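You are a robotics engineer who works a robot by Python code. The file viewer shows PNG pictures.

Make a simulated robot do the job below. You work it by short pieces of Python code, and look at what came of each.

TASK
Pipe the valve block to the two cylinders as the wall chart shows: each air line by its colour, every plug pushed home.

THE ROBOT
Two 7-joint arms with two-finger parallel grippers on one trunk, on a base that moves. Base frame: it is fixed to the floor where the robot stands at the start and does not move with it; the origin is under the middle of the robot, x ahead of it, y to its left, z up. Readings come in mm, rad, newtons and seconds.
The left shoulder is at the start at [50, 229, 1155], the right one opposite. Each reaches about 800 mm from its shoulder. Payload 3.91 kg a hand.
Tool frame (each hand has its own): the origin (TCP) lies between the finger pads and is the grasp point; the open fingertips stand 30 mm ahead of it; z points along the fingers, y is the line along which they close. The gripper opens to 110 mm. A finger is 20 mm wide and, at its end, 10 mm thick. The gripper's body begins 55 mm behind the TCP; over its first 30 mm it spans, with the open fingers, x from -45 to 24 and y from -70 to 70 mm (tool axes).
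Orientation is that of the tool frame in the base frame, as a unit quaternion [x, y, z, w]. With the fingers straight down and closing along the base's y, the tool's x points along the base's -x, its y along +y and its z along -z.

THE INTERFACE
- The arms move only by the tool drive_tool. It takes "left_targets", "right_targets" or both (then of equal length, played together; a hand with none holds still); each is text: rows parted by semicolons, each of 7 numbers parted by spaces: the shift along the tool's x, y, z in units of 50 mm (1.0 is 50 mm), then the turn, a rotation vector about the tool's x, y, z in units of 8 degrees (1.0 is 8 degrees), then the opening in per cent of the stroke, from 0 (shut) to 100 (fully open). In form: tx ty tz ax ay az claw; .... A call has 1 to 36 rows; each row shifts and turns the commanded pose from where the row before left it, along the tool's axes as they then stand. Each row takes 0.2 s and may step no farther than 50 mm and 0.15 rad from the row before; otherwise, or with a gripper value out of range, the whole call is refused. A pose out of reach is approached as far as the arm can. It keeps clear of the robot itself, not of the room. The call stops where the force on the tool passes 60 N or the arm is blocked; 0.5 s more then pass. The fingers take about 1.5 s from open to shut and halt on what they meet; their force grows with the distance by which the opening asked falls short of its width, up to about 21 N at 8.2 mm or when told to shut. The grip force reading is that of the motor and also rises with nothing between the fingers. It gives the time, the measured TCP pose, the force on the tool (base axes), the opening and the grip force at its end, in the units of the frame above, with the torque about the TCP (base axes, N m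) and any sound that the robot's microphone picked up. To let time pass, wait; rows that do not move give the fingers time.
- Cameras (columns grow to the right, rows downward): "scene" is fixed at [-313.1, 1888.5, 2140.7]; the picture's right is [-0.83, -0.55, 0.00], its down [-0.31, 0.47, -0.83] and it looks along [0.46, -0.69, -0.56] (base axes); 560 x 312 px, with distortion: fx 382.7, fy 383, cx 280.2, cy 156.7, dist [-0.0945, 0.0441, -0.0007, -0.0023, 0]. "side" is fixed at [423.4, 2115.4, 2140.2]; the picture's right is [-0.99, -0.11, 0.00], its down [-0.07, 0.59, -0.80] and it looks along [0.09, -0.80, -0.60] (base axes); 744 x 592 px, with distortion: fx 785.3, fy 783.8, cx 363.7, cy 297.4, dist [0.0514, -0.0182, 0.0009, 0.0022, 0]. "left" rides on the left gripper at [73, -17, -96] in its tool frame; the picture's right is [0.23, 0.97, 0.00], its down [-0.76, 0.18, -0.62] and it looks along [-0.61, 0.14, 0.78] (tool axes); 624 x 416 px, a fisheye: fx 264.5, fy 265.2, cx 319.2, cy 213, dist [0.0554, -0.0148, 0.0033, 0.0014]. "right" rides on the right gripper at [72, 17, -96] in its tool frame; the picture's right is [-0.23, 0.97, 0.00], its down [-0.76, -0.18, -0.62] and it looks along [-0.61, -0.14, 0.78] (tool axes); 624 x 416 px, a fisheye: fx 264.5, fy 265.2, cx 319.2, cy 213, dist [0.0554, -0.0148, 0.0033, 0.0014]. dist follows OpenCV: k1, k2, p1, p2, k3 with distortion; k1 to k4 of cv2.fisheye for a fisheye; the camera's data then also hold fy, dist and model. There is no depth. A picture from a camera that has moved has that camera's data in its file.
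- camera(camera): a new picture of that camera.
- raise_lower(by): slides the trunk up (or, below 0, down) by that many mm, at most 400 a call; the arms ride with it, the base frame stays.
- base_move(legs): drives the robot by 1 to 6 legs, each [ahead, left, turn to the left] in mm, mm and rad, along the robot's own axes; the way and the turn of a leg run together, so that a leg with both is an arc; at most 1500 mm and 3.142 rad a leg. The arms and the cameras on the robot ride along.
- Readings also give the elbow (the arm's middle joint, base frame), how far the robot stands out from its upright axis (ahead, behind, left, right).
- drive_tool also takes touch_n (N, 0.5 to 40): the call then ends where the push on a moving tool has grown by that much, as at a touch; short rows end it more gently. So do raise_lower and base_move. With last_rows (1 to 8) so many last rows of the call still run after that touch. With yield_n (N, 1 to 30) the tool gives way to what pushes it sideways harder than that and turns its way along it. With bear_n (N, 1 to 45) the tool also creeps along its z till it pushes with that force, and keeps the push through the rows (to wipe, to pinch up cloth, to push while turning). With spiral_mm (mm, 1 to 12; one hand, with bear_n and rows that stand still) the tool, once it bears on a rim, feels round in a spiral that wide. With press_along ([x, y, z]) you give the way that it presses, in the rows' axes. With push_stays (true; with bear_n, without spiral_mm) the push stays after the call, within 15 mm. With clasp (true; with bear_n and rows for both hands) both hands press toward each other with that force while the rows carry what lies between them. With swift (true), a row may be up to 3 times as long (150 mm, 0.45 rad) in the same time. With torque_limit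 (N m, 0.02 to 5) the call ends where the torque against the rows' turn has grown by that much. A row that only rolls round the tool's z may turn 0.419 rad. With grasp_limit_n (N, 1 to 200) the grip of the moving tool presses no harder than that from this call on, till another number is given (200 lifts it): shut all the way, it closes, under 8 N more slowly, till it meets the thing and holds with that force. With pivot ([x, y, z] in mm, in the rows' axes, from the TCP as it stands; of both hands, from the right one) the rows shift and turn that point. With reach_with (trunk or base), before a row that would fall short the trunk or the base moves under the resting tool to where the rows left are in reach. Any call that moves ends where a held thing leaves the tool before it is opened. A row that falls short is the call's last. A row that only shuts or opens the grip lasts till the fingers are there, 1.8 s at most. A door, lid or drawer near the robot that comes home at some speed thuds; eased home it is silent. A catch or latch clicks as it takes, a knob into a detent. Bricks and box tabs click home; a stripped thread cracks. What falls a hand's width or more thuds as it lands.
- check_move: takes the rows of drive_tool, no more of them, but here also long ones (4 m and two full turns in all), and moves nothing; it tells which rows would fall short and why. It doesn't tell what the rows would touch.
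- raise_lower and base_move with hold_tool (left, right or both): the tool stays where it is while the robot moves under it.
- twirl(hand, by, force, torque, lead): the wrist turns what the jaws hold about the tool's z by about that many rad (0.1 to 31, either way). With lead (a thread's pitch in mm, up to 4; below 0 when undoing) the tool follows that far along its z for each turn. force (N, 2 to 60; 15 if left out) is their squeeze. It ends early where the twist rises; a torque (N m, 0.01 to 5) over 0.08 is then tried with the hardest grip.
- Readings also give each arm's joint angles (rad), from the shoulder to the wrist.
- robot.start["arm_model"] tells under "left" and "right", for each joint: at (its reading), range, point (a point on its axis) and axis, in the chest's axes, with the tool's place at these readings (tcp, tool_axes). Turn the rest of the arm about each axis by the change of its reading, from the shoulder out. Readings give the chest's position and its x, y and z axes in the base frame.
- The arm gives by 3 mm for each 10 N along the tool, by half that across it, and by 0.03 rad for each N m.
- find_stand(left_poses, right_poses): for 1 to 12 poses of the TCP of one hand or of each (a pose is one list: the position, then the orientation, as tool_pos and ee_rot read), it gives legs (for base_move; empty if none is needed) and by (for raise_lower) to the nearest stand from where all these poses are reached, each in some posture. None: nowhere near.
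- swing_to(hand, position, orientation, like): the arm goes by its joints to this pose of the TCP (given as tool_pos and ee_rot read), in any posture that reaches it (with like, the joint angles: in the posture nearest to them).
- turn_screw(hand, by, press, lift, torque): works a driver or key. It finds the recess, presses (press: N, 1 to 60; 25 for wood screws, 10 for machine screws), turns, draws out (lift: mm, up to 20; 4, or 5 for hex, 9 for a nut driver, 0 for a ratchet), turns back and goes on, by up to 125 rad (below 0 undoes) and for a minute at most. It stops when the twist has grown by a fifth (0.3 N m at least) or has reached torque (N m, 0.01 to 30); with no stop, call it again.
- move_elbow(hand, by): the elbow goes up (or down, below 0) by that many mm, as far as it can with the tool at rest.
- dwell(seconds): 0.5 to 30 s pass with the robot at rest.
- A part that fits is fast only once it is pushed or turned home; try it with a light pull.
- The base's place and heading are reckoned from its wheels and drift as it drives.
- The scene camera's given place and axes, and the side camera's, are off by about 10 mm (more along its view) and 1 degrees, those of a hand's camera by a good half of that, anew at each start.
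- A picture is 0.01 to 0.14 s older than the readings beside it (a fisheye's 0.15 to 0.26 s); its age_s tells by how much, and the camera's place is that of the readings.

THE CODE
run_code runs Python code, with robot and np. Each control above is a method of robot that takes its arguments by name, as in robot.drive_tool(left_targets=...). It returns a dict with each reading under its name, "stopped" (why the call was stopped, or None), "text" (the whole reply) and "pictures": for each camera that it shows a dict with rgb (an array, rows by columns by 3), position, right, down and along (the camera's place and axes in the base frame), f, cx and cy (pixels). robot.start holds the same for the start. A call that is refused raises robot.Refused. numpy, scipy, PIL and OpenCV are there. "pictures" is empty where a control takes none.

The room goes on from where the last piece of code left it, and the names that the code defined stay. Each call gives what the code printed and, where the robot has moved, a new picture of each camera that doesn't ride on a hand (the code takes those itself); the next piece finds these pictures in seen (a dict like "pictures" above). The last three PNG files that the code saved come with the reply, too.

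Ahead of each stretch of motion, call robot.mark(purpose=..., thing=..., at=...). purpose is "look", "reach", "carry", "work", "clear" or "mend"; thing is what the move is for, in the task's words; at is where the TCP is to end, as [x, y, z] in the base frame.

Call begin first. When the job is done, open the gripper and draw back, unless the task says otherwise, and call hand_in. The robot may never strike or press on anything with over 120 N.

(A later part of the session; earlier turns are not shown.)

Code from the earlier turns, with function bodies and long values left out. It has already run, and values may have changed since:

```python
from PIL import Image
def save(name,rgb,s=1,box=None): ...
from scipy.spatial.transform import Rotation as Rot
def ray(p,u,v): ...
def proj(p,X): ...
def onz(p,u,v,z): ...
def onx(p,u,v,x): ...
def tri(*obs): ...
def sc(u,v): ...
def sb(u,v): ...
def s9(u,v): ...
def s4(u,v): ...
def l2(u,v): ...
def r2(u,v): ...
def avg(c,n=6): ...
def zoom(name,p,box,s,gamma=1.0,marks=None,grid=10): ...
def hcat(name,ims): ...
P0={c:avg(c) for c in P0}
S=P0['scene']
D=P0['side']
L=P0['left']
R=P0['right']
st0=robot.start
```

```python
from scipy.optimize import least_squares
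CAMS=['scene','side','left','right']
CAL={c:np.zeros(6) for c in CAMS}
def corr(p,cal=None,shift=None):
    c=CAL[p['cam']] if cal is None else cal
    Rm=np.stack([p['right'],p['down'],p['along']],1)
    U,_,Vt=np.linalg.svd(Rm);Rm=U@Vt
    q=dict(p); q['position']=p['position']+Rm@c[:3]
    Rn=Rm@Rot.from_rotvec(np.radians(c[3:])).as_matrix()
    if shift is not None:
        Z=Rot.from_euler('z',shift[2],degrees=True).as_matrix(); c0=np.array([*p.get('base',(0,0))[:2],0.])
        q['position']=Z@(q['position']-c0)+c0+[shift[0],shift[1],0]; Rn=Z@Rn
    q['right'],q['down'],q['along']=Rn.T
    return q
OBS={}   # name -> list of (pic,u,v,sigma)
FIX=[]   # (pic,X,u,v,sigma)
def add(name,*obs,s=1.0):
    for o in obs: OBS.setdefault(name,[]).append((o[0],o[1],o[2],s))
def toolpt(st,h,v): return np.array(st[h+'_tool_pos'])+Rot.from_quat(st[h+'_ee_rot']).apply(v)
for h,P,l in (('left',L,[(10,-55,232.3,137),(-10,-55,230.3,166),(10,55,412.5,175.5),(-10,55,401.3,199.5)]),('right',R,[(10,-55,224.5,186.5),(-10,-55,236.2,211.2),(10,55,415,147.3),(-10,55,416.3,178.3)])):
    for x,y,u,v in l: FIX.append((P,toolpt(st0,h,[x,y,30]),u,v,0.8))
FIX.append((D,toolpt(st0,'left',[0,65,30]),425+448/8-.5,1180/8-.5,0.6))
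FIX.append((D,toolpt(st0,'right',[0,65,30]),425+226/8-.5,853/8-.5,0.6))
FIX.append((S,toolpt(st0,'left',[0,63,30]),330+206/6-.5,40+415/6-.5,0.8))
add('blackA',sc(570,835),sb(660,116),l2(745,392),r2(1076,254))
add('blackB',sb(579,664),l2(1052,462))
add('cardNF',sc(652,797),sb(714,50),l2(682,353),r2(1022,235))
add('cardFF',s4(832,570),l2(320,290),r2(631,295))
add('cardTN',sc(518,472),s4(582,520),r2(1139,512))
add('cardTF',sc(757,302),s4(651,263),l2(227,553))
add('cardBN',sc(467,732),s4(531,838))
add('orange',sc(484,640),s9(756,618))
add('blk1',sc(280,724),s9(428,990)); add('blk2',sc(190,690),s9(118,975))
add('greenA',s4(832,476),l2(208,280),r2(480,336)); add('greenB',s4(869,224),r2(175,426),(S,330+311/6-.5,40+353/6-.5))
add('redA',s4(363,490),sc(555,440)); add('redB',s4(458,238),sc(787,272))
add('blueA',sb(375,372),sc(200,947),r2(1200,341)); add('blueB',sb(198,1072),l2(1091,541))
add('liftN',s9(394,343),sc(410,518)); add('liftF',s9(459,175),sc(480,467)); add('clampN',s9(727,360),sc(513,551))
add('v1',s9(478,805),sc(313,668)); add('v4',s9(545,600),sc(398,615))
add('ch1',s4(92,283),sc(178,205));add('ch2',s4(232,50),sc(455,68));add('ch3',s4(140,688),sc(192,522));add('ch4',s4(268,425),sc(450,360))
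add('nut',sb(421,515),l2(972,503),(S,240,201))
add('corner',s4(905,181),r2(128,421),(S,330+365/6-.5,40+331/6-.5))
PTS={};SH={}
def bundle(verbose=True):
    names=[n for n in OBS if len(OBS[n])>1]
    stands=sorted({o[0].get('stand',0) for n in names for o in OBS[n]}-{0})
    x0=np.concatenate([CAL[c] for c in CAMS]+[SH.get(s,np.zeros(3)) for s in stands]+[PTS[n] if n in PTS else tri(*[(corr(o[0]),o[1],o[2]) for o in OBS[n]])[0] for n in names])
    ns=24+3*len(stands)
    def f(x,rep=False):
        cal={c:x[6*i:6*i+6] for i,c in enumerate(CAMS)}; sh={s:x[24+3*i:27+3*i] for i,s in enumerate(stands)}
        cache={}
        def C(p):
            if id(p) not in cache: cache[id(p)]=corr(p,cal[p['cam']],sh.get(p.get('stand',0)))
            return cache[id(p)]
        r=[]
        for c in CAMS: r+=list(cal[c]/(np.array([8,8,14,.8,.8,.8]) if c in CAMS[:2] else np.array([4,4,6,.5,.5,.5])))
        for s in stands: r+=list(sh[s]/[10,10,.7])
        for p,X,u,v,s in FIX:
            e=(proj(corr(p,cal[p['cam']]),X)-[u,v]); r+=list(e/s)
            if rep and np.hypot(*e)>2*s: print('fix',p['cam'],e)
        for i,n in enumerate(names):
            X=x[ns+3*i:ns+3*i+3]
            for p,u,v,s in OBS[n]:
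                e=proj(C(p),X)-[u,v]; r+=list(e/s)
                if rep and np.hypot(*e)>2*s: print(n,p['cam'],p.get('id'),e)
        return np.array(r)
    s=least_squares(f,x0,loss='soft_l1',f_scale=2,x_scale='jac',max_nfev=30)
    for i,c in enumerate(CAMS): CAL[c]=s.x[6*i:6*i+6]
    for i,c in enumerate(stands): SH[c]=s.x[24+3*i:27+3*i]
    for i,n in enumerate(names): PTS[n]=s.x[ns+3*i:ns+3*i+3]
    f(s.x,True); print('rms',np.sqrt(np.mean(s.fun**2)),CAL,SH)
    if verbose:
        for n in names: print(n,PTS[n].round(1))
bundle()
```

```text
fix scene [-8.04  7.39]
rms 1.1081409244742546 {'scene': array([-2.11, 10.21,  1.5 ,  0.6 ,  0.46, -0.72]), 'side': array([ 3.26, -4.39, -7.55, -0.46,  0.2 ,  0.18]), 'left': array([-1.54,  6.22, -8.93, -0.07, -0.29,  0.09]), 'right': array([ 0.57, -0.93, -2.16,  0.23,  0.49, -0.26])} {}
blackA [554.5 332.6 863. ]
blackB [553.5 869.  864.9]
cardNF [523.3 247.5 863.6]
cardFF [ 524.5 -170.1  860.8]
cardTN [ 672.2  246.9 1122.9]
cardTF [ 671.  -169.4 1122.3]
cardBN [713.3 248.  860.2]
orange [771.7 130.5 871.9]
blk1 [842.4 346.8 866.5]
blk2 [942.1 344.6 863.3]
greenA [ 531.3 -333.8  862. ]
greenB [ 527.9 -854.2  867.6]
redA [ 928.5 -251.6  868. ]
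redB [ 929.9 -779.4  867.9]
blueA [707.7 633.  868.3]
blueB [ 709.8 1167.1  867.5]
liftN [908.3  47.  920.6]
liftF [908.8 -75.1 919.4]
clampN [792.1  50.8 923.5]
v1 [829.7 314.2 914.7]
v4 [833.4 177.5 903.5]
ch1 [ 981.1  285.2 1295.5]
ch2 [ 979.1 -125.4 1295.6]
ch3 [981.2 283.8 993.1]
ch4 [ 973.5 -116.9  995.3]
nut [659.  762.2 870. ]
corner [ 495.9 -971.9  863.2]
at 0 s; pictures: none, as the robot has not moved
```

```python
FIX[-1]=(S,toolpt(st0,'left',[0,-63,30]),330+206/6-.5,40+415/6-.5,0.8)
bundle()
Dc=corr(D);Sc=corr(S)
def ony(p,u,v,y):
    o,d=ray(p,u,v); return o+d*(y-o[1])/d[1]
def Y(o,y): return ony(corr(o[0]),o[1],o[2],y).round(1)
def Z(o,z): return onz(corr(o[0]),o[1],o[2],z).round(1)
print('base corners',Z(s9(428,990),860),Z(s9(118,975),860))
print('manifold bottom',Z(s9(425,928),868),Z(s9(162,918),868))
y=Z(s9(425,928),868)[1]
print('manifold top',Y(s9(412,716),y),Y(s9(145,706),y))
print('ports',[Z(s9(u,v),915) for u,v in [(482,803),(500,740),(525,672),(548,602)]])
print('card',Z(s4(792,850),860),Z(s4(531,838),860),Y(s4(558,778),235),Y(s4(600,560),235))
print('table edge',Z(sb(750,60),860),Z(sb(612,1270),860),'wall',Z(sb(5,220),860))
print('knee',Y((D,400+290/3,100+760/3),130),'pelvis',Y((D,400+505/3,100+390/3),0),'chest',Y((D,400+402/3,100+110/3),0),'toe',Z((D,400+345/3,100+1050/3),10))
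print('legs',Z(l2(727,212),0),Z(r2(875,130),0),Z(l2(238,143),0),Z(l2(1080,343),0))
print('left cam body',Y((D,425+800/8,670/8),138),Y((D,425+755/8,718/8),138),Y((D,425+705/8,665/8),138),Y((D,425+740/8,605/8),138))
save('a.png',S['rgb'],2.5)
zoom('b.png',D,(240,170,345,285),10,grid=10)
```

```text
rms 0.39330990185687936 {'scene': array([  2.82,   0.57, -10.94,   0.41,   0.45,  -0.99]), 'side': array([ 4.48, -2.49,  1.33, -0.34,  0.19,  0.31]), 'left': array([-0.76,  6.28, -8.94, -0.06, -0.54,  0.05]), 'right': array([ 1.1 , -1.04, -2.23,  0.19,  0.31, -0.28])} {}
blackA [553.9 329.5 864.3]
blackB [554.  863.9 864.5]
cardNF [522.8 244.8 865. ]
cardFF [ 523.6 -171.1  863.1]
cardTN [ 670.7  243.7 1123.5]
cardTF [ 669.1 -169.7 1124.7]
cardBN [713.6 238.6 857.5]
orange [771.7 122.1 870.3]
blk1 [842.2 340.1 865.7]
blk2 [941.2 339.7 864. ]
greenA [ 530.1 -334.3  864.7]
greenB [ 526.2 -854.8  870.6]
redA [ 927.3 -256.7  869.2]
redB [ 927.9 -782.3  870.8]
blueA [707.3 627.9 868.2]
blueB [ 710.4 1160.4  866. ]
liftN [907.1  42.4 921.6]
liftF [907.6 -79.8 920.5]
clampN [791.7  43.7 922.9]
v1 [829.2 308.1 914.3]
v4 [832.9 171.1 903.2]
ch1 [ 976.9  288.1 1299.2]
ch2 [ 974.8 -121.7 1299.5]
ch3 [979.1 281.7 995.5]
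ch4 [ 971.3 -119.   997.7]
nut [658.8 757.3 869.8]
corner [ 494.5 -974.4  865.4]
base corners [843.8 333.2 860. ] [942.5 335.2 860. ]
manifold bottom [848.5 310.9 868. ] [932.4 314.  868. ]
manifold top [847.3 310.9 947.9] [931.5 310.9 946. ]
ports [array([827.9, 308. , 915. ]), array([828.8, 272. , 915. ]), array([828., 232., 915.]), array([828.1, 189.6, 915. ])]
card [523.5 237.6 860. ] [713.1 241.5 860. ] [693.2 235.  909.1] [ 660.5  235.  1088.6]
table edge [495.4 247.5 860. ] [ 498.4 1244.7  860. ] wall [980.9 488.1 860. ]
knee [197.5 130.  448.1] pelvis [ 17.   0. 853.] chest [ 159.2    0.  1156.9] toe [ 91.2 140.3  10. ]
legs [564.3 434.    0. ] [563.9 430.6   0. ] [ 569.9 -964.     0. ] [ 576.9 1820.8    0. ]
left cam body [ 217.6  138.  1365.6] [ 229.8  138.  1349.3] [ 247.5  138.  1366.3] [ 238.9  138.  1386.3]
at 0 s; pictures: a.png, b.png
```

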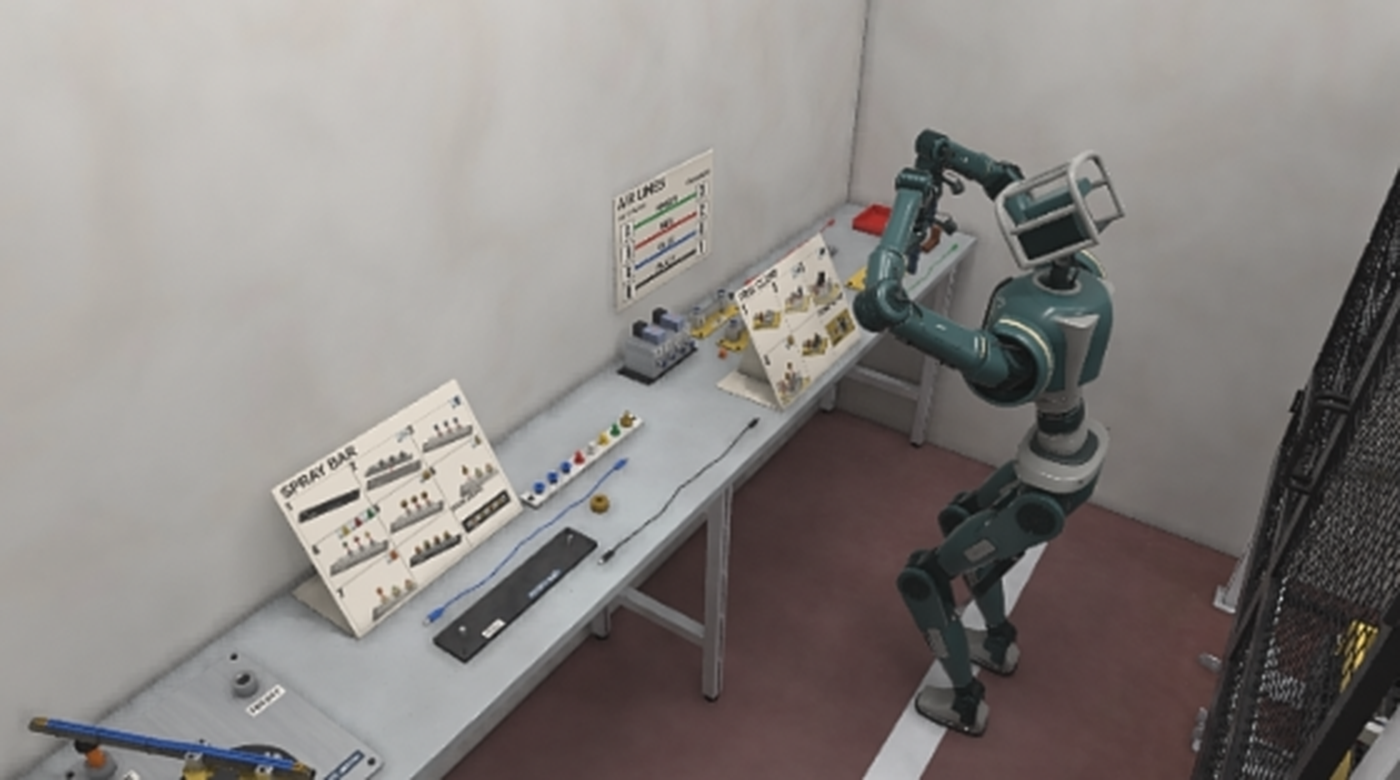

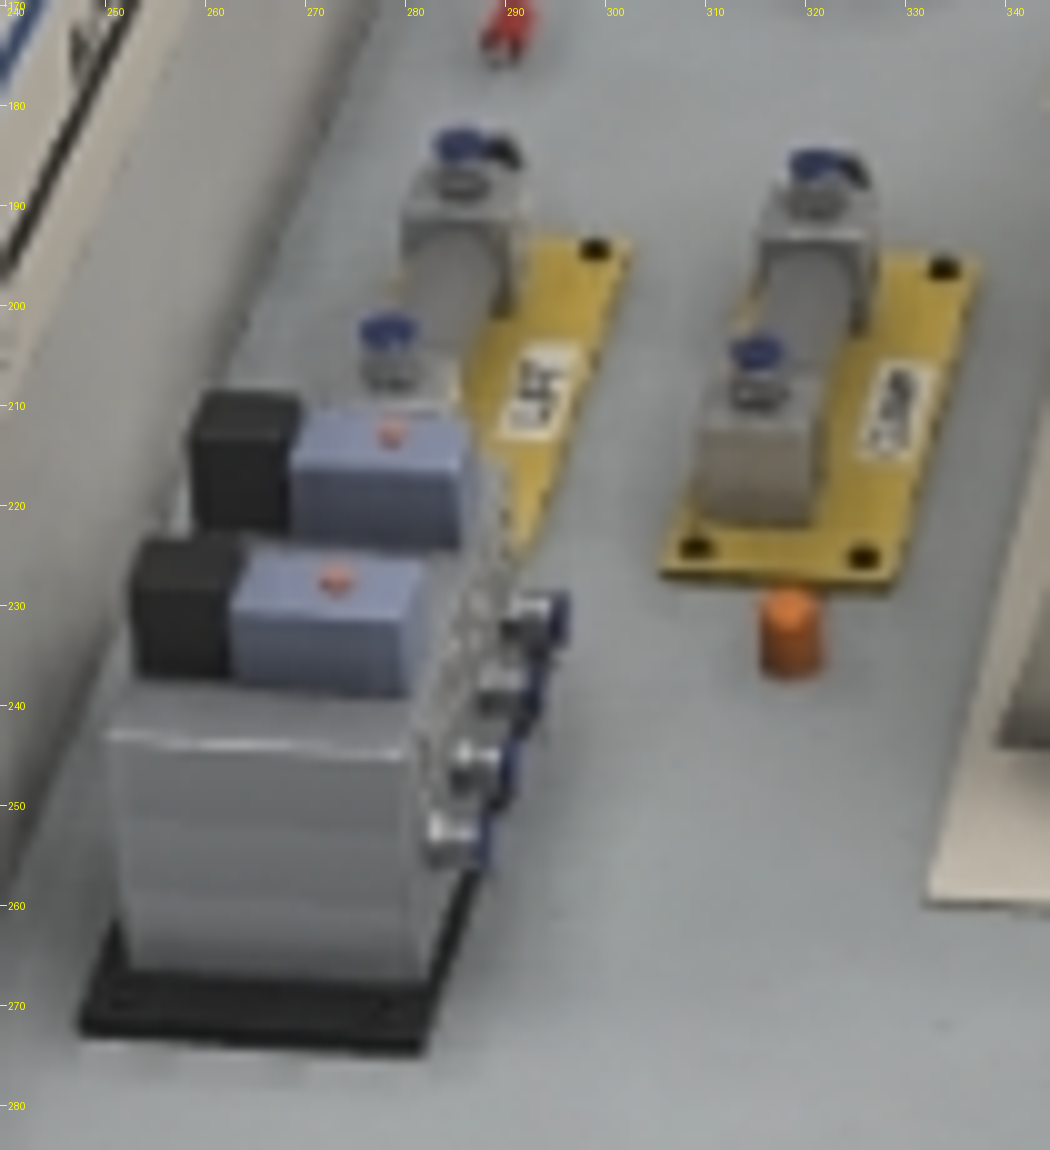

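```python
AM=robot.start['arm_model']
def fk(h,q):
    m=AM[h]; Rm=np.eye(3); t=np.zeros(3); P=[];A=[]
    for i in range(7):
        a=np.array(m['axis'][i]);a=a/np.linalg.norm(a);p=np.array(m['point'][i])
        P.append(Rm@p+t);A.append(Rm@a)
        r=Rot.from_rotvec(a*(q[i]-m['at'][i])).as_matrix()
        t=Rm@(p-r@p)+t; Rm=Rm@r
    return Rm@np.array(m['tcp'])+t, Rm@np.array(m['tool_axes']).T, np.array(P), np.array(A)
def ik(h,pos,Rt,chest,q0,elbow=None,it=80):
    rng=np.array(AM[h]['range']); q=np.array(q0,float); pos=np.array(pos,float)-chest
    for k in range(it):
        p,Rm,P,A=fk(h,q)
        e=np.r_[(pos-p)/200,Rot.from_matrix(Rt@Rm.T).as_rotvec()]
        J=np.vstack([np.cross(A,p-P).T/200,A.T])
        Jp=J.T@np.linalg.inv(J@J.T+1e-3*np.eye(6)); dq=Jp@e
        if elbow is not None and k<it-15:
            Je=np.cross(A,P[3]-P).T/200; Je[:,3:]=0
            dq+=(np.eye(7)-Jp@J)@(Je.T@((np.array(elbow)-chest-P[3])/200))*0.3
        n=np.abs(dq).max()
        if n>0.3: dq*=0.3/n
        q=np.clip(q+dq,rng[:,0],rng[:,1])
        if elbow is None and np.abs(e).max()<1e-4: break
    p,Rm,P,A=fk(h,q)
    return q,np.linalg.norm(p-pos),np.linalg.norm(Rot.from_matrix(Rt@Rm.T).as_rotvec()),P+chest
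def frame(z,x):
    z=np.array(z,float);z/=np.linalg.norm(z);x=np.array(x,float);x-=z*(x@z);x/=np.linalg.norm(x)
    return np.stack([x,np.cross(z,x),z],1)
def Rz(d): return Rot.from_euler('z',d,degrees=True).as_matrix()
def Rx(d): return Rot.from_euler('x',d,degrees=True).as_matrix()
def Ry(d): return Rot.from_euler('y',d,degrees=True).as_matrix()
CARD=np.array([[523+(670-523)*a,y,860+263*a] for a in np.linspace(0,1,14) for y in np.linspace(-171,245,22)]+[[660+35*a,y,1090-200*a] for a in np.linspace(0,1,8) for y in np.linspace(-171,245,22)])
def segd(a,b,X):
    d=b-a;t=np.clip((X-a)@d/(d@d),0,1);return np.linalg.norm(X-a-t[:,None]*d,axis=1).min()
def armclear(P): return round(segd(P[1],P[3],CARD)),round(segd(P[3],P[5],CARD))
DOWN=frame([0,0,-1],[-1,0,0])
def cylR(th,yaw=0):
    t=np.radians(th); return Rz(yaw)@frame([0,np.cos(t),-np.sin(t)],[0,-np.sin(t),-np.cos(t)])
# gripper body size from the left picture
Lc=corr(L);Rl=Rot.from_quat(st0['left_ee_rot']).as_matrix();tl=np.array(st0['left_tool_pos'])
for u,v in [(320,424),(968,533),(270,545),(1005,625),(182,700),(1057,760)]:
    o,d=ray(Lc,u/2,v/2);o=Rl.T@(o-tl);d=Rl.T@d;print((o+d*(24-o[0])/d[0]).round(0))
for chest in ([300,60,1255],[330,60,1280],[330,0,1280]):
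    chest=np.array(chest,float);print(chest)
    for y in (168,290):
        for x in (790,817):
            q,e,er,P=ik('left',[x,y,930],DOWN,chest,AM['left']['at'],chest+[250,420,50]);print(' L',x,y,q,round(e),P[3].round(),armclear(P))
    for x,y,yaw in ((792,42,0),(792,-80,0),(907,42,-20),(907,-80,-20)):
        Rt=cylR(45,yaw);q,e,er,P=ik('right',np.array([x,y,940])-25*Rt[:,2],Rt,chest,AM['right']['at'],chest+[250,-420,50]);print(' R',x,y,q,round(e),P[3].round(),armclear(P))
```

```text
[ 24. -53. -55.]
[ 24.  52. -55.]
[ 24. -50. -76.]
[ 24.  50. -74.]
[ 24. -51. -96.]
[ 24.  50. -97.]
[ 300.   60. 1255.]
 L 790 168 [ 1.58  0.41 -2.03  1.49 -1.52  1.12 -2.07] 0 [ 642.  395. 1250.] (197, 79)
 L 817 168 [ 1.56  0.36 -2.01  1.35 -1.47  1.14 -2.17] 0 [ 646.  382. 1245.] (184, 90)
 L 790 290 [ 1.71  0.65 -2.23  1.57 -1.43  1.   -2.31] 0 [ 605.  465. 1279.] (265, 118)
 L 817 290 [ 1.67  0.61 -2.19  1.43 -1.39  1.03 -2.39] 0 [ 614.  452. 1271.] (252, 133)
 R 792 42 [ 0.95  0.56 -1.17  1.5  -1.49  1.02 -3.  ] 0 [ 576. -319. 1104.] (165, 48)
 R 792 -80 [ 0.74  0.73 -0.82  1.49 -1.46  1.25 -3.  ] 0 [ 522. -365. 1087.] (220, 113)
 R 907 42 [ 1.09  0.41 -1.25  1.14 -1.51  0.84 -3.  ] 0 [ 612. -275. 1126.] (116, 51)
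 R 907 -80 [ 0.95  0.59 -0.98  1.15 -1.48  1.04 -3.  ] 0 [ 574. -328. 1110.] (175, 115)
[ 330.   60. 1280.]
 L 790 168 [ 1.56  0.42 -2.08  1.59 -1.59  1.06 -1.97] 0 [ 670.  401. 1268.] (207, 92)
 L 817 168 [ 1.55  0.39 -2.06  1.46 -1.54  1.07 -2.07] 0 [ 673.  390. 1264.] (197, 105)
 L 790 290 [ 1.71  0.67 -2.31  1.67 -1.5   0.91 -2.21] 0 [ 632.  469. 1302.] (267, 122)
 L 817 290 [ 1.68  0.63 -2.27  1.54 -1.45  0.94 -2.3 ] 0 [ 640.  459. 1294.] (257, 140)
 R 792 42 [ 0.93  0.62 -1.27  1.59 -1.5   0.91 -3.  ] 0 [ 595. -334. 1128.] (175, 53)
 R 792 -80 [ 0.66  0.8  -0.86  1.58 -1.45  1.16 -3.  ] 0 [ 530. -380. 1108.] (229, 116)
 R 907 42 [ 1.07  0.48 -1.35  1.27 -1.52  0.74 -3.  ] 0 [ 631. -294. 1146.] (131, 68)
 R 907 -80 [ 0.87  0.66 -1.01  1.28 -1.48  0.96 -3.  ] 0 [ 582. -346. 1125.] (188, 124)
[ 330.    0. 1280.]
 L 790 168 [ 1.63  0.56 -2.18  1.65 -1.56  0.99 -2.07] 0 [ 652.  379. 1284.] (204, 90)
 L 817 168 [ 1.6   0.52 -2.15  1.52 -1.51  1.01 -2.16] 0 [ 658.  368. 1278.] (194, 102)
 L 790 290 [ 1.81  0.74 -2.47  1.65 -1.41  0.83 -2.38] 0 [ 614.  429. 1320.] (256, 117)
 L 817 290 [ 1.75  0.71 -2.4   1.52 -1.35  0.87 -2.47] 0 [ 623.  420. 1309.] (244, 133)
 R 792 42 [ 1.03  0.49 -1.41  1.53 -1.52  0.81 -3.  ] 0 [ 625. -356. 1137.] (188, 68)
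 R 792 -80 [ 0.8   0.73 -1.08  1.61 -1.47  1.03 -3.  ] 0 [ 561. -423. 1118.] (254, 127)
 R 907 42 [ 1.14  0.34 -1.47  1.2  -1.54  0.66 -3.  ] 0 [ 652. -313. 1156.] (147, 86)
 R 907 -80 [ 0.97  0.59 -1.19  1.3  -1.5   0.84 -3.  ] 0 [ 605. -386. 1135.] (217, 145)
at 0 s; pictures: none, as the robot has not moved
```

```python
def pickR(th,front=True,sgn=-1):
    t=np.radians(th); z=[0,sgn*np.sin(t),-np.cos(t)]; x=np.array([0,sgn*np.cos(t),np.sin(t)])
    return frame(z,x if front else -x)
qa=np.array(AM['right']['at']); qflip=np.array([1.2,.5,-1.5,1.4,1.6,-1.0,0.1])
for nm,q0 in (('normal',qa),('flip',qflip)):
  print(nm)
  for chest,pl in (([150,620,1280],[554,330,866]),([280,900,1280],[707,628,866]),([150,-500,1280],[526,-855,866]),([350,-500,1280],[870,-780,866])):
    chest=np.array(chest,float)
    for th in (45,):
      for front in (True,False):
        for el in ([200,-450,-100],[200,-450,100]):
          Rt=pickR(th,front);q,e,er,P=ik('right',np.array(pl)-25*Rt[:,2],Rt,chest,q0,chest+el);print(' pick',pl,front,q,round(e),round(er,2),(P[3]-chest).round())
  chest=np.array([330,0,1280.])
  for x,y,yaw in ((792,42,0),(792,-80,0),(907,42,-20),(907,-80,-20)):
    for el in ([200,-450,-100],[200,-450,100]):
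        Rt=cylR(45,yaw);q,e,er,P=ik('right',np.array([x,y,940])-25*Rt[:,2],Rt,chest,q0,chest+el);print(' R',x,y,q,round(e),P[3].round(),armclear(P))
```

```text
normal
 pick [554, 330, 866] True [ 1.56  0.29 -2.51  1.62 -1.79  1.41 -3.  ] 0 0.26 [ 350. -306.  -19.]
 pick [554, 330, 866] True [ 1.61  0.23 -2.57  1.62 -1.72  1.33 -3.  ] 13 0.25 [ 355. -288.   -6.]
 pick [554, 330, 866] False [ 0.96  0.59 -1.61  1.62 -2.44  1.95 -0.44] 0 0.0 [ 270. -385. -154.]
 pick [554, 330, 866] False [ 1.42  0.43 -2.27  1.62 -1.97  1.6  -0.18] 0 0.0 [ 333. -345.  -56.]
 pick [707, 628, 866] True [ 1.53  0.24 -2.46  1.51 -1.76  1.43 -3.  ] 0 0.32 [ 353. -292.  -27.]
 pick [707, 628, 866] True [ 1.59  0.17 -2.57  1.51 -1.66  1.34 -3.  ] 6 0.31 [ 358. -270.  -11.]
 pick [707, 628, 866] False [ 0.97  0.51 -1.59  1.51 -2.45  1.95 -0.49] 0 0.0 [ 282. -362. -158.]
 pick [707, 628, 866] False [ 1.4   0.37 -2.23  1.51 -1.95  1.61 -0.24] 0 0.0 [ 339. -326.  -61.]
 pick [526, -855, 866] True [ 1.62  0.44 -2.57  1.76 -1.9   1.33 -3.  ] 26 0.24 [ 336. -351.   -2.]
 pick [526, -855, 866] True [ 1.62  0.44 -2.57  1.76 -1.89  1.33 -3.  ] 28 0.25 [ 336. -350.   -1.]
 pick [526, -855, 866] False [ 0.97  0.8  -1.67  1.76 -2.46  1.87 -0.45] 0 0.0 [ 239. -437. -132.]
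 pick [526, -855, 866] False [ 1.49  0.6  -2.4   1.76 -2.05  1.52 -0.16] 0 0.0 [ 312. -392.  -37.]
 pick [870, -780, 866] True [ 1.44  0.17 -2.4   1.05 -1.73  1.42 -3.  ] 0 0.67 [ 353. -268.  -54.]
 pick [870, -780, 866] True [ 1.48  0.13 -2.5   1.05 -1.63  1.36 -3.  ] 0 0.66 [ 356. -256.  -45.]
 pick [870, -780, 866] False [ 1.03  0.33 -1.51  1.05 -2.51  1.8  -0.76] 0 0.0 [ 308. -311. -153.]
 pick [870, -780, 866] False [ 1.36  0.24 -2.18  1.05 -1.92  1.53 -0.56] 0 0.0 [ 345. -287.  -76.]
 R 792 42 [ 0.99  0.48 -1.35  1.53 -1.56  0.85 -3.  ] 0 [ 620. -354. 1128.] (186, 66)
 R 792 42 [ 1.04  0.49 -1.42  1.53 -1.52  0.8  -3.  ] 0 [ 625. -356. 1139.] (188, 68)
 R 792 -80 [ 0.73  0.7  -0.97  1.61 -1.53  1.09 -3.  ] 0 [ 554. -416. 1103.] (249, 126)
 R 792 -80 [ 0.81  0.74 -1.1   1.61 -1.46  1.02 -3.  ] 0 [ 562. -424. 1121.] (254, 127)
 R 907 42 [ 1.11  0.34 -1.43  1.2  -1.57  0.69 -3.  ] 0 [ 650. -313. 1150.] (146, 84)
 R 907 42 [ 1.14  0.34 -1.48  1.2  -1.53  0.66 -3.  ] 0 [ 652. -314. 1157.] (147, 86)
 R 907 -80 [ 0.93  0.57 -1.12  1.3  -1.55  0.88 -3.  ] 0 [ 602. -382. 1126.] (214, 143)
 R 907 -80 [ 0.98  0.59 -1.2   1.3  -1.49  0.84 -3.  ] 0 [ 606. -386. 1136.] (217, 145)
flip
 pick [554, 330, 866] True [ 0.96  0.59 -1.61  1.62  0.7  -1.95 -0.44] 0 0.0 [ 270. -385. -154.]
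 pick [554, 330, 866] True [ 1.42  0.43 -2.27  1.62  1.17 -1.6  -0.18] 0 0.0 [ 333. -345.  -56.]
 pick [554, 330, 866] False [ 0.96  0.59 -1.61  1.62  0.7  -1.96  2.7 ] 0 0.0 [ 270. -385. -154.]
 pick [554, 330, 866] False [ 1.42  0.43 -2.27  1.62  1.17 -1.6   2.96] 0 0.0 [ 333. -345.  -56.]
 pick [707, 628, 866] True [ 0.97  0.51 -1.59  1.51  0.69 -1.95 -0.49] 0 0.0 [ 282. -362. -158.]
 pick [707, 628, 866] True [ 1.4   0.37 -2.23  1.51  1.19 -1.61 -0.24] 0 0.0 [ 339. -326.  -61.]
 pick [707, 628, 866] False [ 0.97  0.51 -1.59  1.51  0.69 -1.95  2.65] 0 0.0 [ 282. -362. -158.]
 pick [707, 628, 866] False [ 1.4   0.37 -2.23  1.51  1.19 -1.61  2.91] 0 0.0 [ 339. -326.  -61.]
 pick [526, -855, 866] True [ 0.97  0.8  -1.67  1.76  0.68 -1.87 -0.45] 0 0.0 [ 239. -437. -132.]
 pick [526, -855, 866] True [ 1.49  0.6  -2.4   1.76  1.09 -1.52 -0.16] 0 0.0 [ 312. -392.  -37.]
 pick [526, -855, 866] False [ 0.97  0.8  -1.67  1.76  0.68 -1.87  2.69] 0 0.0 [ 239. -437. -132.]
 pick [526, -855, 866] False [ 1.49  0.6  -2.39  1.76  1.09 -1.52  2.99] 0 0.0 [ 312. -392.  -37.]
 pick [870, -780, 866] True [ 1.03  0.33 -1.51  1.05  0.63 -1.8  -0.76] 0 0.0 [ 308. -311. -153.]
 pick [870, -780, 866] True [ 1.36  0.24 -2.18  1.05  1.22 -1.53 -0.56] 0 0.0 [ 345. -287.  -76.]
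 pick [870, -780, 866] False [ 1.03  0.33 -1.51  1.05  0.63 -1.8   2.38] 0 0.0 [ 308. -311. -153.]
 pick [870, -780, 866] False [ 1.36  0.24 -2.18  1.05  1.22 -1.53  2.58] 0 0.0 [ 345. -287.  -76.]
 R 792 42 [ 1.06  0.49 -1.45  1.53  1.65 -0.79 -0.78] 0 [ 628. -357. 1143.] (188, 69)
 R 792 42 [ 1.54  0.38 -2.16  1.53  2.49 -0.37 -1.18] 0 [ 674. -328. 1261.] (205, 87)
 R 792 -80 [ 1.01  0.78 -1.39  1.6   1.85 -0.86 -1.07] 0 [ 580. -434. 1160.] (261, 130)
 R 792 -80 [ 1.65  0.63 -2.33  1.6   2.83 -0.48 -1.65] 0 [ 639. -401. 1288.] (264, 131)
 R 907 42 [ 1.11  0.34 -1.42  1.2   1.57 -0.69 -0.58] 0 [ 649. -312. 1149.] (145, 84)
 R 907 42 [ 1.49  0.26 -2.11  1.2   2.43 -0.34 -0.9 ] 0 [ 682. -292. 1246.] (172, 111)
 R 907 -80 [ 1.07  0.61 -1.36  1.29  1.77 -0.75 -0.84] 0 [ 615. -391. 1157.] (222, 149)
 R 907 -80 [ 1.57  0.51 -2.23  1.29  2.81 -0.41 -1.37] 0 [ 658. -368. 1266.] (233, 157)
at 0 s; pictures: none, as the robot has not moved
```

```python
def quat(Rm): return [float(v) for v in Rot.from_matrix(Rm).as_quat()]
def simswing(h,qa,qb,chest,show=True):
    ps=[];
    for t in np.linspace(0,1,11):
        p,Rm,P,A=fk(h,qa+(qb-qa)*t); ps.append(p+chest)
        if show: print('  ',(p+chest).round(),Rm[:,2],'cam',(p+chest+Rm@[73,0,-96]).round(),'el',(P[3]+chest).round(),round(segd(P[5]+chest,p+chest+30*Rm[:,2],CARD)))
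    ps=np.array(ps); print('dev',max(segd(ps[0],ps[-1],p[None]) for p in ps))
chest=np.array([0,0,1275.])
Rlook=frame([0.93,0.28,-0.27],[0,0,1])
wr=np.array([570,-40,1275.]); look=wr+190*Rlook[:,2]
qlook,e,er,P=ik('right',look,Rlook,chest,[1.8,.1,-1.8,.8,0.3,-0.1,-0.6],chest+[330,-260,60])
print(look,qlook,e,er,P[3],P[5])
simswing('right',qa,qlook,chest)
Rt=pickR(45);ch2=np.array([150,620,1275.])
qp,e,er,P=ik('right',np.array([554,330,866+110])-25*Rt[:,2],Rt,ch2,qflip,ch2+[200,-450,100]);print(qp)
simswing('right',qlook,qp,ch2)
```

```text
[ 745.29   12.77 1224.11] [ 1.78  0.1  -2.    1.01  0.57 -0.51 -1.61] 1.464821375527116e-13 4.378346562561826e-16 [ 354.96 -242.11 1332.39] [ 569.97  -40.   1274.91]
   [ 394. -135. 1360.] [-0.  0. -1.] cam [ 321. -135. 1456.] el [ 284. -380. 1413.] 345
   [ 399.  -74. 1345.] [-0.13  0.25 -0.96] cam [ 339.  -97. 1447.] el [ 295. -366. 1408.] 336
   [ 407.  -15. 1342.] [-0.22  0.49 -0.84] cam [ 358.  -59. 1443.] el [ 305. -353. 1402.] 332
   [ 426.   36. 1347.] [-0.25  0.7  -0.67] cam [ 384.  -24. 1443.] el [ 314. -340. 1396.] 324
   [ 458.   77. 1356.] [-0.19  0.86 -0.48] cam [ 418.    6. 1444.] el [ 323. -326. 1388.] 308
   [ 504.  105. 1361.] [-0.04  0.95 -0.3 ] cam [ 460.   28. 1442.] el [ 330. -312. 1380.] 283
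   [ 560.  118. 1357.] [ 0.17  0.97 -0.16] cam [ 509.   41. 1434.] el [ 337. -298. 1371.] 252
   [ 620.  113. 1340.] [ 0.41  0.91 -0.1 ] cam [ 559.   43. 1417.] el [ 343. -284. 1362.] 217
   [ 675.   93. 1310.] [ 0.64  0.76 -0.1 ] cam [ 607.   35. 1391.] el [ 348. -270. 1353.] 186
   [ 719.   58. 1270.] [ 0.82  0.54 -0.16] cam [ 647.   17. 1358.] el [ 352. -256. 1343.] 154
   [ 745.   13. 1224.] [ 0.92  0.28 -0.27] cam [ 675.   -8. 1320.] el [ 355. -242. 1332.] 118
dev 190.7013770170374
[ 1.69  0.54 -2.22  1.87  1.32 -1.75 -0.21]
   [ 895.  633. 1224.] [ 0.92  0.28 -0.27] cam [ 825.  612. 1320.] el [ 505.  378. 1332.] 371
   [ 884.  605. 1188.] [ 0.92  0.18 -0.36] cam [ 824.  582. 1290.] el [ 505.  364. 1329.] 355
   [ 868.  575. 1151.] [ 0.89  0.07 -0.46] cam [ 816.  551. 1258.] el [ 504.  351. 1326.] 338
   [ 845.  545. 1116.] [ 0.83 -0.04 -0.55] cam [ 801.  520. 1225.] el [ 502.  337. 1322.] 318
   [ 815.  515. 1082.] [ 0.76 -0.14 -0.64] cam [ 779.  490. 1195.] el [ 500.  323. 1318.] 293
   [ 781.  484. 1053.] [ 0.66 -0.25 -0.71] cam [ 750.  462. 1167.] el [ 497.  310. 1315.] 264
   [ 741.  454. 1028.] [ 0.54 -0.35 -0.76] cam [ 715.  436. 1144.] el [ 494.  297. 1311.] 215
   [ 697.  425. 1009.] [ 0.41 -0.45 -0.79] cam [ 677.  413. 1127.] el [ 490.  284. 1307.] 169
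   [650. 398. 996.] [ 0.27 -0.55 -0.79] cam [ 636.  393. 1116.] el [ 485.  271. 1303.] 138
   [602. 372. 991.] [ 0.13 -0.63 -0.76] cam [ 595.  377. 1112.] el [ 480.  258. 1300.] 109
   [554. 348. 994.] [ 0.   -0.71 -0.71] cam [ 554.  364. 1113.] el [ 474.  246. 1296.] 86
dev 79.00633332648047
at 0 s; pictures: none, as the robot has not moved
```

```python
chest=np.array([120,200,1275.])
Rlook=frame([0.92,0.2,-0.34],[0,0,1])
for wr,el in (([600,20,1290],[300,-330,100]),([600,20,1290],[300,-300,250]),([610,0,1280],[300,-300,200])):
    look=np.array(wr)+190*Rlook[:,2]
    qlook,e,er,P=ik('right',look,Rlook,chest,[1.8,.1,-1.8,.8,0.3,-0.1,-0.6],chest+el)
    print(look,qlook,e,er,P[3],P[5])
    simswing('right',qa,qlook,chest)
```

```text
[ 774.63   57.96 1225.46] [ 2.13  0.55 -2.31  1.7   0.45 -0.61 -1.3 ] 2.8563464471519893e-13 6.585316992418764e-16 [ 407.5  -178.37 1408.22] [ 599.97   19.97 1289.9 ]
   [ 514.   65. 1360.] [-0.  0. -1.] cam [ 441.   65. 1456.] el [ 404. -180. 1413.] 259
   [ 512.  113. 1341.] [-0.09  0.22 -0.97] cam [ 448.   95. 1441.] el [ 405. -179. 1413.] 248
   [ 512.  158. 1332.] [-0.16  0.43 -0.89] cam [ 456.  124. 1433.] el [ 405. -178. 1412.] 244
   [ 519.  196. 1330.] [-0.18  0.63 -0.76] cam [ 471.  150. 1431.] el [ 406. -178. 1412.] 242
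   [ 539.  226. 1334.] [-0.14  0.79 -0.6 ] cam [ 494.  170. 1431.] el [ 406. -177. 1411.] 235
   [ 572.  242. 1336.] [-0.01  0.9  -0.44] cam [ 527.  181. 1430.] el [ 407. -177. 1411.] 224
   [ 617.  243. 1333.] [ 0.18  0.93 -0.32] cam [ 568.  180. 1424.] el [ 407. -177. 1410.] 207
   [ 667.  225. 1320.] [ 0.41  0.88 -0.25] cam [ 613.  166. 1410.] el [ 407. -177. 1410.] 190
   [ 716.  187. 1296.] [ 0.64  0.73 -0.23] cam [ 656.  138. 1388.] el [ 408. -177. 1409.] 178
   [ 754.  130. 1263.] [ 0.82  0.5  -0.27] cam [ 690.   96. 1359.] el [ 408. -178. 1409.] 160
   [ 775.   58. 1225.] [ 0.92  0.2  -0.34] cam [ 711.   44. 1327.] el [ 408. -178. 1408.] 132
dev 182.12678953104827
[ 774.63   57.96 1225.46] [ 2.28  0.39 -2.57  1.7   0.32 -0.53 -0.93] 2.3057281438993638 0.004657809956515596 [ 401.25 -136.93 1452.03] [ 599.81   21.1  1290.83]
   [ 514.   65. 1360.] [-0.  0. -1.] cam [ 441.   65. 1456.] el [ 404. -180. 1413.] 259
   [ 513.  113. 1337.] [-0.08  0.18 -0.98] cam [ 448.  102. 1438.] el [ 405. -174. 1417.] 244
   [ 514.  158. 1320.] [-0.14  0.36 -0.92] cam [ 458.  137. 1425.] el [ 405. -169. 1421.] 233
   [ 521.  196. 1309.] [-0.16  0.53 -0.83] cam [ 473.  168. 1416.] el [ 406. -165. 1425.] 223
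   [ 539.  226. 1301.] [-0.13  0.68 -0.72] cam [ 498.  192. 1409.] el [ 406. -160. 1429.] 207
   [ 569.  244. 1294.] [-0.02  0.79 -0.61] cam [ 532.  205. 1402.] el [ 406. -156. 1432.] 185
   [ 610.  247. 1285.] [ 0.15  0.84 -0.51] cam [ 573.  205. 1392.] el [ 406. -152. 1436.] 159
   [ 658.  231. 1272.] [ 0.37  0.82 -0.44] cam [ 618.  189. 1378.] el [ 405. -148. 1440.] 136
   [ 706.  194. 1256.] [ 0.59  0.7  -0.4 ] cam [ 660.  155. 1361.] el [ 404. -144. 1444.] 133
   [ 747.  136. 1240.] [ 0.79  0.49 -0.37] cam [ 693.  106. 1343.] el [ 403. -140. 1448.] 139
   [ 774.   60. 1227.] [ 0.92  0.2  -0.34] cam [ 710.   45. 1328.] el [ 401. -137. 1452.] 133
dev 185.9826123553269
[ 784.63   37.96 1215.46] [ 2.24  0.44 -2.57  1.66  0.26 -0.49 -0.93] 2.035374383721076 0.004111646503664895 [ 404.02 -150.32 1439.25] [ 609.9     0.94 1280.76]
   [ 514.   65. 1360.] [-0.  0. -1.] cam [ 441.   65. 1456.] el [ 404. -180. 1413.] 259
   [ 516.  111. 1336.] [-0.08  0.18 -0.98] cam [ 451.  100. 1437.] el [ 405. -176. 1416.] 242
   [ 519.  153. 1319.] [-0.13  0.36 -0.92] cam [ 463.  133. 1423.] el [ 406. -172. 1418.] 228
   [ 530.  189. 1307.] [-0.15  0.53 -0.83] cam [ 481.  162. 1414.] el [ 406. -168. 1421.] 215
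   [ 550.  216. 1298.] [-0.11  0.68 -0.72] cam [ 508.  183. 1406.] el [ 406. -165. 1423.] 197
   [ 582.  232. 1289.] [ 0.    0.79 -0.61] cam [ 543.  194. 1397.] el [ 407. -162. 1426.] 173
   [ 623.  232. 1279.] [ 0.17  0.84 -0.52] cam [ 586.  191. 1386.] el [ 407. -159. 1428.] 147
   [ 671.  214. 1266.] [ 0.38  0.81 -0.45] cam [ 630.  173. 1371.] el [ 406. -157. 1431.] 130
   [ 719.  175. 1249.] [ 0.6   0.69 -0.4 ] cam [ 672.  137. 1354.] el [ 406. -154. 1434.] 132
   [ 759.  116. 1232.] [ 0.79  0.48 -0.37] cam [ 703.   87. 1335.] el [ 405. -152. 1436.] 136
   [ 785.   40. 1217.] [ 0.92  0.2  -0.34] cam [ 720.   25. 1318.] el [ 404. -150. 1439.] 127
dev 178.79989562618016
at 0 s; pictures: none, as the robot has not moved
```

```python
chest=np.array([130,200,1275.])
def pitchR(p,yaw=0): return Rz(yaw)@Ry(-p)@DOWN
for cam,pt,yaw in (([660,110,1290],28,10),([690,80,1215],56,8)):
    Rt=pitchR(pt,yaw); tcp=np.array(cam)-Rt@[72,17,-96]
    for el in ([200,-450,0],[200,-450,150]):
        ql,e,er,P=ik('right',tcp,Rt,chest,qa,chest+el); print(tcp.round(),Rt[:,2],ql,round(e),P[3].round(),armclear(P))
Rt=pickR(45);ch2=np.array([150,620,1275.])
qp,e,er,P=ik('right',np.array([554,345,866+130])-25*Rt[:,2],Rt,ch2,qflip,ch2+[200,-450,100]);print(qp)
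simswing('right',ql,qp,ch2)
```

```text
[ 770.  112. 1239.] [ 0.46  0.08 -0.88] [ 1.74  0.32 -1.42  1.15 -1.81  1.44 -2.49] 0 [ 476. -108. 1329.] (284, 262)
[ 770.  112. 1239.] [ 0.46  0.08 -0.88] [ 2.04  0.28 -1.97  1.15 -1.35  1.14 -2.49] 0 [ 453.  -98. 1406.] (356, 284)
[ 811.   80. 1221.] [ 0.82  0.12 -0.56] [ 1.63  0.52 -1.49  1.44 -2.29  1.02 -2.18] 0 [ 458. -166. 1293.] (272, 204)
[ 811.   80. 1221.] [ 0.82  0.12 -0.56] [ 2.03  0.44 -2.11  1.44 -2.04  0.71 -1.91] 0 [ 443. -145. 1392.] (352, 205)
[ 1.72  0.52 -2.18  1.89  1.36 -1.8  -0.2 ]
   [ 831.  500. 1221.] [ 0.82  0.12 -0.56] cam [ 712.  483. 1214.] el [ 463.  275. 1392.] 298
   [ 794.  561. 1188.] [ 0.67  0.42 -0.62] cam [ 676.  542. 1203.] el [ 466.  273. 1384.] 298
   [ 765.  608. 1187.] [ 0.56  0.65 -0.51] cam [ 653.  586. 1224.] el [ 468.  270. 1375.] 288
   [ 755.  632. 1202.] [ 0.56  0.77 -0.32] cam [ 652.  605. 1259.] el [ 470.  268. 1366.] 280
   [ 765.  628. 1214.] [ 0.66  0.73 -0.16] cam [ 673.  595. 1285.] el [ 472.  266. 1357.] 274
   [ 782.  598. 1206.] [ 0.82  0.56 -0.1 ] cam [ 702.  560. 1287.] el [ 474.  263. 1348.] 270
   [ 792.  550. 1172.] [ 0.93  0.3  -0.19] cam [ 719.  510. 1260.] el [ 475.  261. 1340.] 268
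   [ 775.  493. 1117.] [ 0.92 -0.01 -0.39] cam [ 711.  458. 1214.] el [ 476.  259. 1331.] 251
   [ 725.  438. 1060.] [ 0.74 -0.3  -0.61] cam [ 673.  416. 1167.] el [ 476.  257. 1322.] 200
   [ 646.  393. 1021.] [ 0.4  -0.54 -0.74] cam [ 615.  389. 1137.] el [ 476.  254. 1313.] 133
   [ 554.  363. 1014.] [ 0.   -0.71 -0.71] cam [ 554.  379. 1133.] el [ 476.  252. 1304.] 104
dev 152.40193063139688
at 0 s; pictures: none, as the robot has not moved
```

```python
from scipy.spatial.transform import Slerp
from scipy.interpolate import PchipInterpolator
st=robot.start; STAND=0; PIC={}
def pose(h): return np.array(st[h+'_tool_pos'],float),Rot.from_quat(st[h+'_ee_rot']).as_matrix()
OPEN={'left':100.,'right':100.}
def path(h,wps,n=None,step=42.,rstep=0.125,ease=True,start=None):
    # wps: list of (pos,R,opening mm or None); smooth curve through them
    p0,R0=pose(h) if start is None else start
    P=[p0]+[np.array(w[0],float) for w in wps]; Rs=[R0]
    for w in wps: Rs.append(Rs[-1] if w[1] is None else w[1])
    O=[OPEN[h]]
    for w in wps: O.append(O[-1] if len(w)<3 or w[2] is None else w[2]/1.1)
    RR=Rot.from_matrix(np.array(Rs))
    d=[max(np.linalg.norm(P[i+1]-P[i])/step,(RR[i].inv()*RR[i+1]).magnitude()/rstep,1e-3) for i in range(len(wps))]
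    s=np.r_[0,np.cumsum(d)]
    fp=PchipInterpolator(s,np.array(P)); fr=Slerp(s,RR)
    m=max(1,int(np.ceil(s[-1]*(1.15 if ease else 1)))) if n is None else n
    while True:
        t=np.arange(m+1)/m
        if ease: t=0.7*t+0.3*(0.5-0.5*np.cos(np.pi*t))
        u=np.clip(t*s[-1],0,s[-1]); X=fp(u); Q=fr(u); o=np.interp(u,s,O)
        if n is not None or (np.linalg.norm(np.diff(X,axis=0),axis=1).max()<49 and (Q[:-1].inv()*Q[1:]).magnitude().max()<0.147): break
        m+=1
    return X,Q,o
def rows(X,Q,o):
    out=[]
    for i in range(len(X)-1):
        t=Q[i].inv().apply(X[i+1]-X[i])/50; w=np.degrees((Q[i].inv()*Q[i+1]).as_rotvec())/8
        out.append(' '.join('%.5f'%v for v in np.r_[t,w])+' %.2f'%np.clip(o[i+1],0,100))
    return '; '.join(out)
def show(hs=('left','right')):
    print('t',st['clock'],'stopped',st['stopped'],'base',st['robot x, y, heading'],'chest',st['chest position'])
    for h in hs: print(h,st[h+'_tool_pos'],'z',pose(h)[1][:,2],'F',st[h+'_contact_force'],'w',st[h+'_width'],'g',st[h+'_grasp_force'],'q',st[h+'_joint angles'],'el',st[h+'_elbow'])
    ex=[l for l in st['text'].split('\n') if not any(l.startswith(k) for k in ('clock','left_','right_','trunk travel','robot x','stands out','chest'))]
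    if ex: print(' | '.join(ex))
def plan(left=None,right=None,**kw):
    W={h:w for h,w in (('left',left),('right',right)) if w is not None}
    n=kw.pop('n',None) or max(len(path(h,w,**kw)[0])-1 for h,w in W.items())
    return {h:path(h,w,n=n,**kw) for h,w in W.items()}
def go(left=None,right=None,hold=0,opts={},check=False,**kw):
    global st
    pl=plan(left,right,**kw); a={}
    for h,(X,Q,o) in pl.items(): a[h+'_targets']=rows(X,Q,o)+('; 0 0 0 0 0 0 %.2f'%o[-1])*hold
    if check:
        print(robot.check_move(**a)['text']); return pl
    st=robot.drive_tool(**a,**opts)
    for h in pl: OPEN[h]=pl[h][2][-1]
    show(tuple(pl))
def snap(c,name,n=4):
    p=avg(c,n); p['stand']=STAND if c in('left','right') else 0; p['base']=st['robot x, y, heading']; p['id']=name; p['st']=st; PIC[name]=p; return p
def base_to(*pts):
    global st,STAND
    x,y,a=st['robot x, y, heading']; legs=[]
    for X,Yy in pts:
        d=Rz(-np.degrees(a))@[X-x,Yy-y,0]; legs.append([float(d[0]),float(d[1]),float(-a if abs(a)>0.01 else 0)]); x,y=X,Yy; a=a+legs[-1][2]
    st=robot.base_move(legs=legs); STAND+=1; show()
robot.mark(purpose='look',thing='wall chart',at=[811,80,1221])
st=robot.raise_lower(by=120); show()
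base_to((130,200))
Rt=pitchR(28,10); tcp=np.array([660,110,1290])-Rt@[72,17,-96]
go(right=[(tcp,Rt,None)],check=True)
```

```text
t 2.0 stopped None base [-1.5, -1.7, -0.003] chest [0.6, 0.8, 1275.0]
left [317.5, 155.1, 1374.7] z [ 0. -0. -1.] F [0.8, -0.4, 0.3] w 110.1 g 0.0 q [2.192, 0.696, -1.314, 1.843, -0.869, 2.011, -1.765] el [249.2, 412.1, 1422.1]
right [394.5, -135.9, 1359.3] z [-0.  0. -1.] F [0.3, -0.4, -0.4] w 110.0 g 0.0 q [2.089, 0.569, -1.358, 1.618, -1.065, 2.009, -1.929] el [284.3, -380.9, 1414.3]
t 5.0 stopped None base [129.5, 204.1, 0.002] chest [127.7, 203.3, 1274.5]
left [445.8, 358.0, 1374.3] z [ 0. -0. -1.] F [-0.1, -0.1, -0.1] w 110.1 g 0.0 q [2.194, 0.696, -1.312, 1.841, -0.869, 2.012, -1.765] el [382.9, 615.8, 1423.9]
right [522.9, 67.9, 1360.3] z [-0.  0. -1.] F [-0.5, 0.8, -0.1] w 110.0 g 0.2 q [2.091, 0.569, -1.358, 1.616, -1.065, 2.011, -1.929] el [410.6, -173.6, 1415.0]
every row is in reach
at 5 s; pictures: scene, side
```

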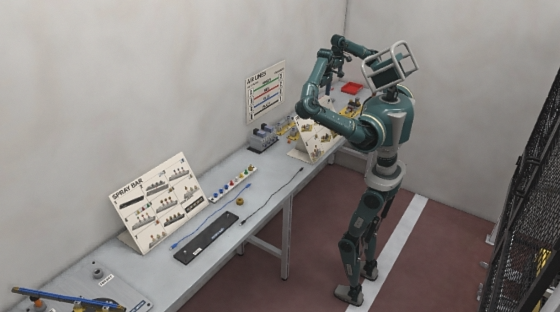

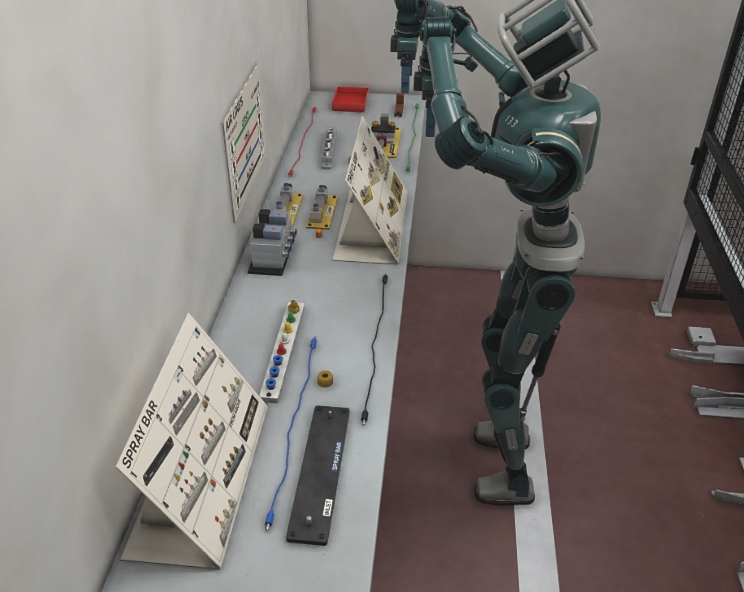

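```python
snap('left','L1');snap('right','R1')
go(right=[(tcp,Rt,None)])
p=snap('right','R2',8)
Rt=pitchR(56,8); tcp=np.array([690,80,1215])-Rt@[72,17,-96]
go(right=[(tcp,Rt,None)])
p2=snap('right','R3',8)
save('a.png',np.ascontiguousarray(p['rgb'][::-1,::-1]),2.4);save('b.png',np.ascontiguousarray(p2['rgb'][::-1,::-1]),2.4);save('c.png',np.ascontiguousarray(PIC['L1']['rgb'][::-1,::-1]),2.4)
```

```text
t 7.0 stopped None base [129.6, 204.2, 0.002] chest [127.9, 203.5, 1274.9]
right [770.1, 110.6, 1240.7] z [ 0.46  0.08 -0.88] F [-0.4, 0.5, 0.8] w 110.0 g 0.0 q [1.894, 0.326, -1.688, 1.141, -1.583, 1.299, -2.484] el [463.5, -106.3, 1369.3]
right joints allow a turn about the tool's z of: [5.411, -0.524]
t 8.4 stopped None base [129.6, 204.2, 0.002] chest [128.0, 203.4, 1274.9]
right [811.6, 81.4, 1220.4] z [ 0.82  0.12 -0.56] F [0.0, 0.2, 0.2] w 110.0 g 0.0 q [1.82, 0.511, -1.787, 1.433, -2.168, 0.874, -2.056] el [449.3, -163.0, 1338.1]
right joints allow a turn about the tool's z of: [5.76, -1.222]
at 8 s; pictures: scene, side, a.png, b.png, c.png
```

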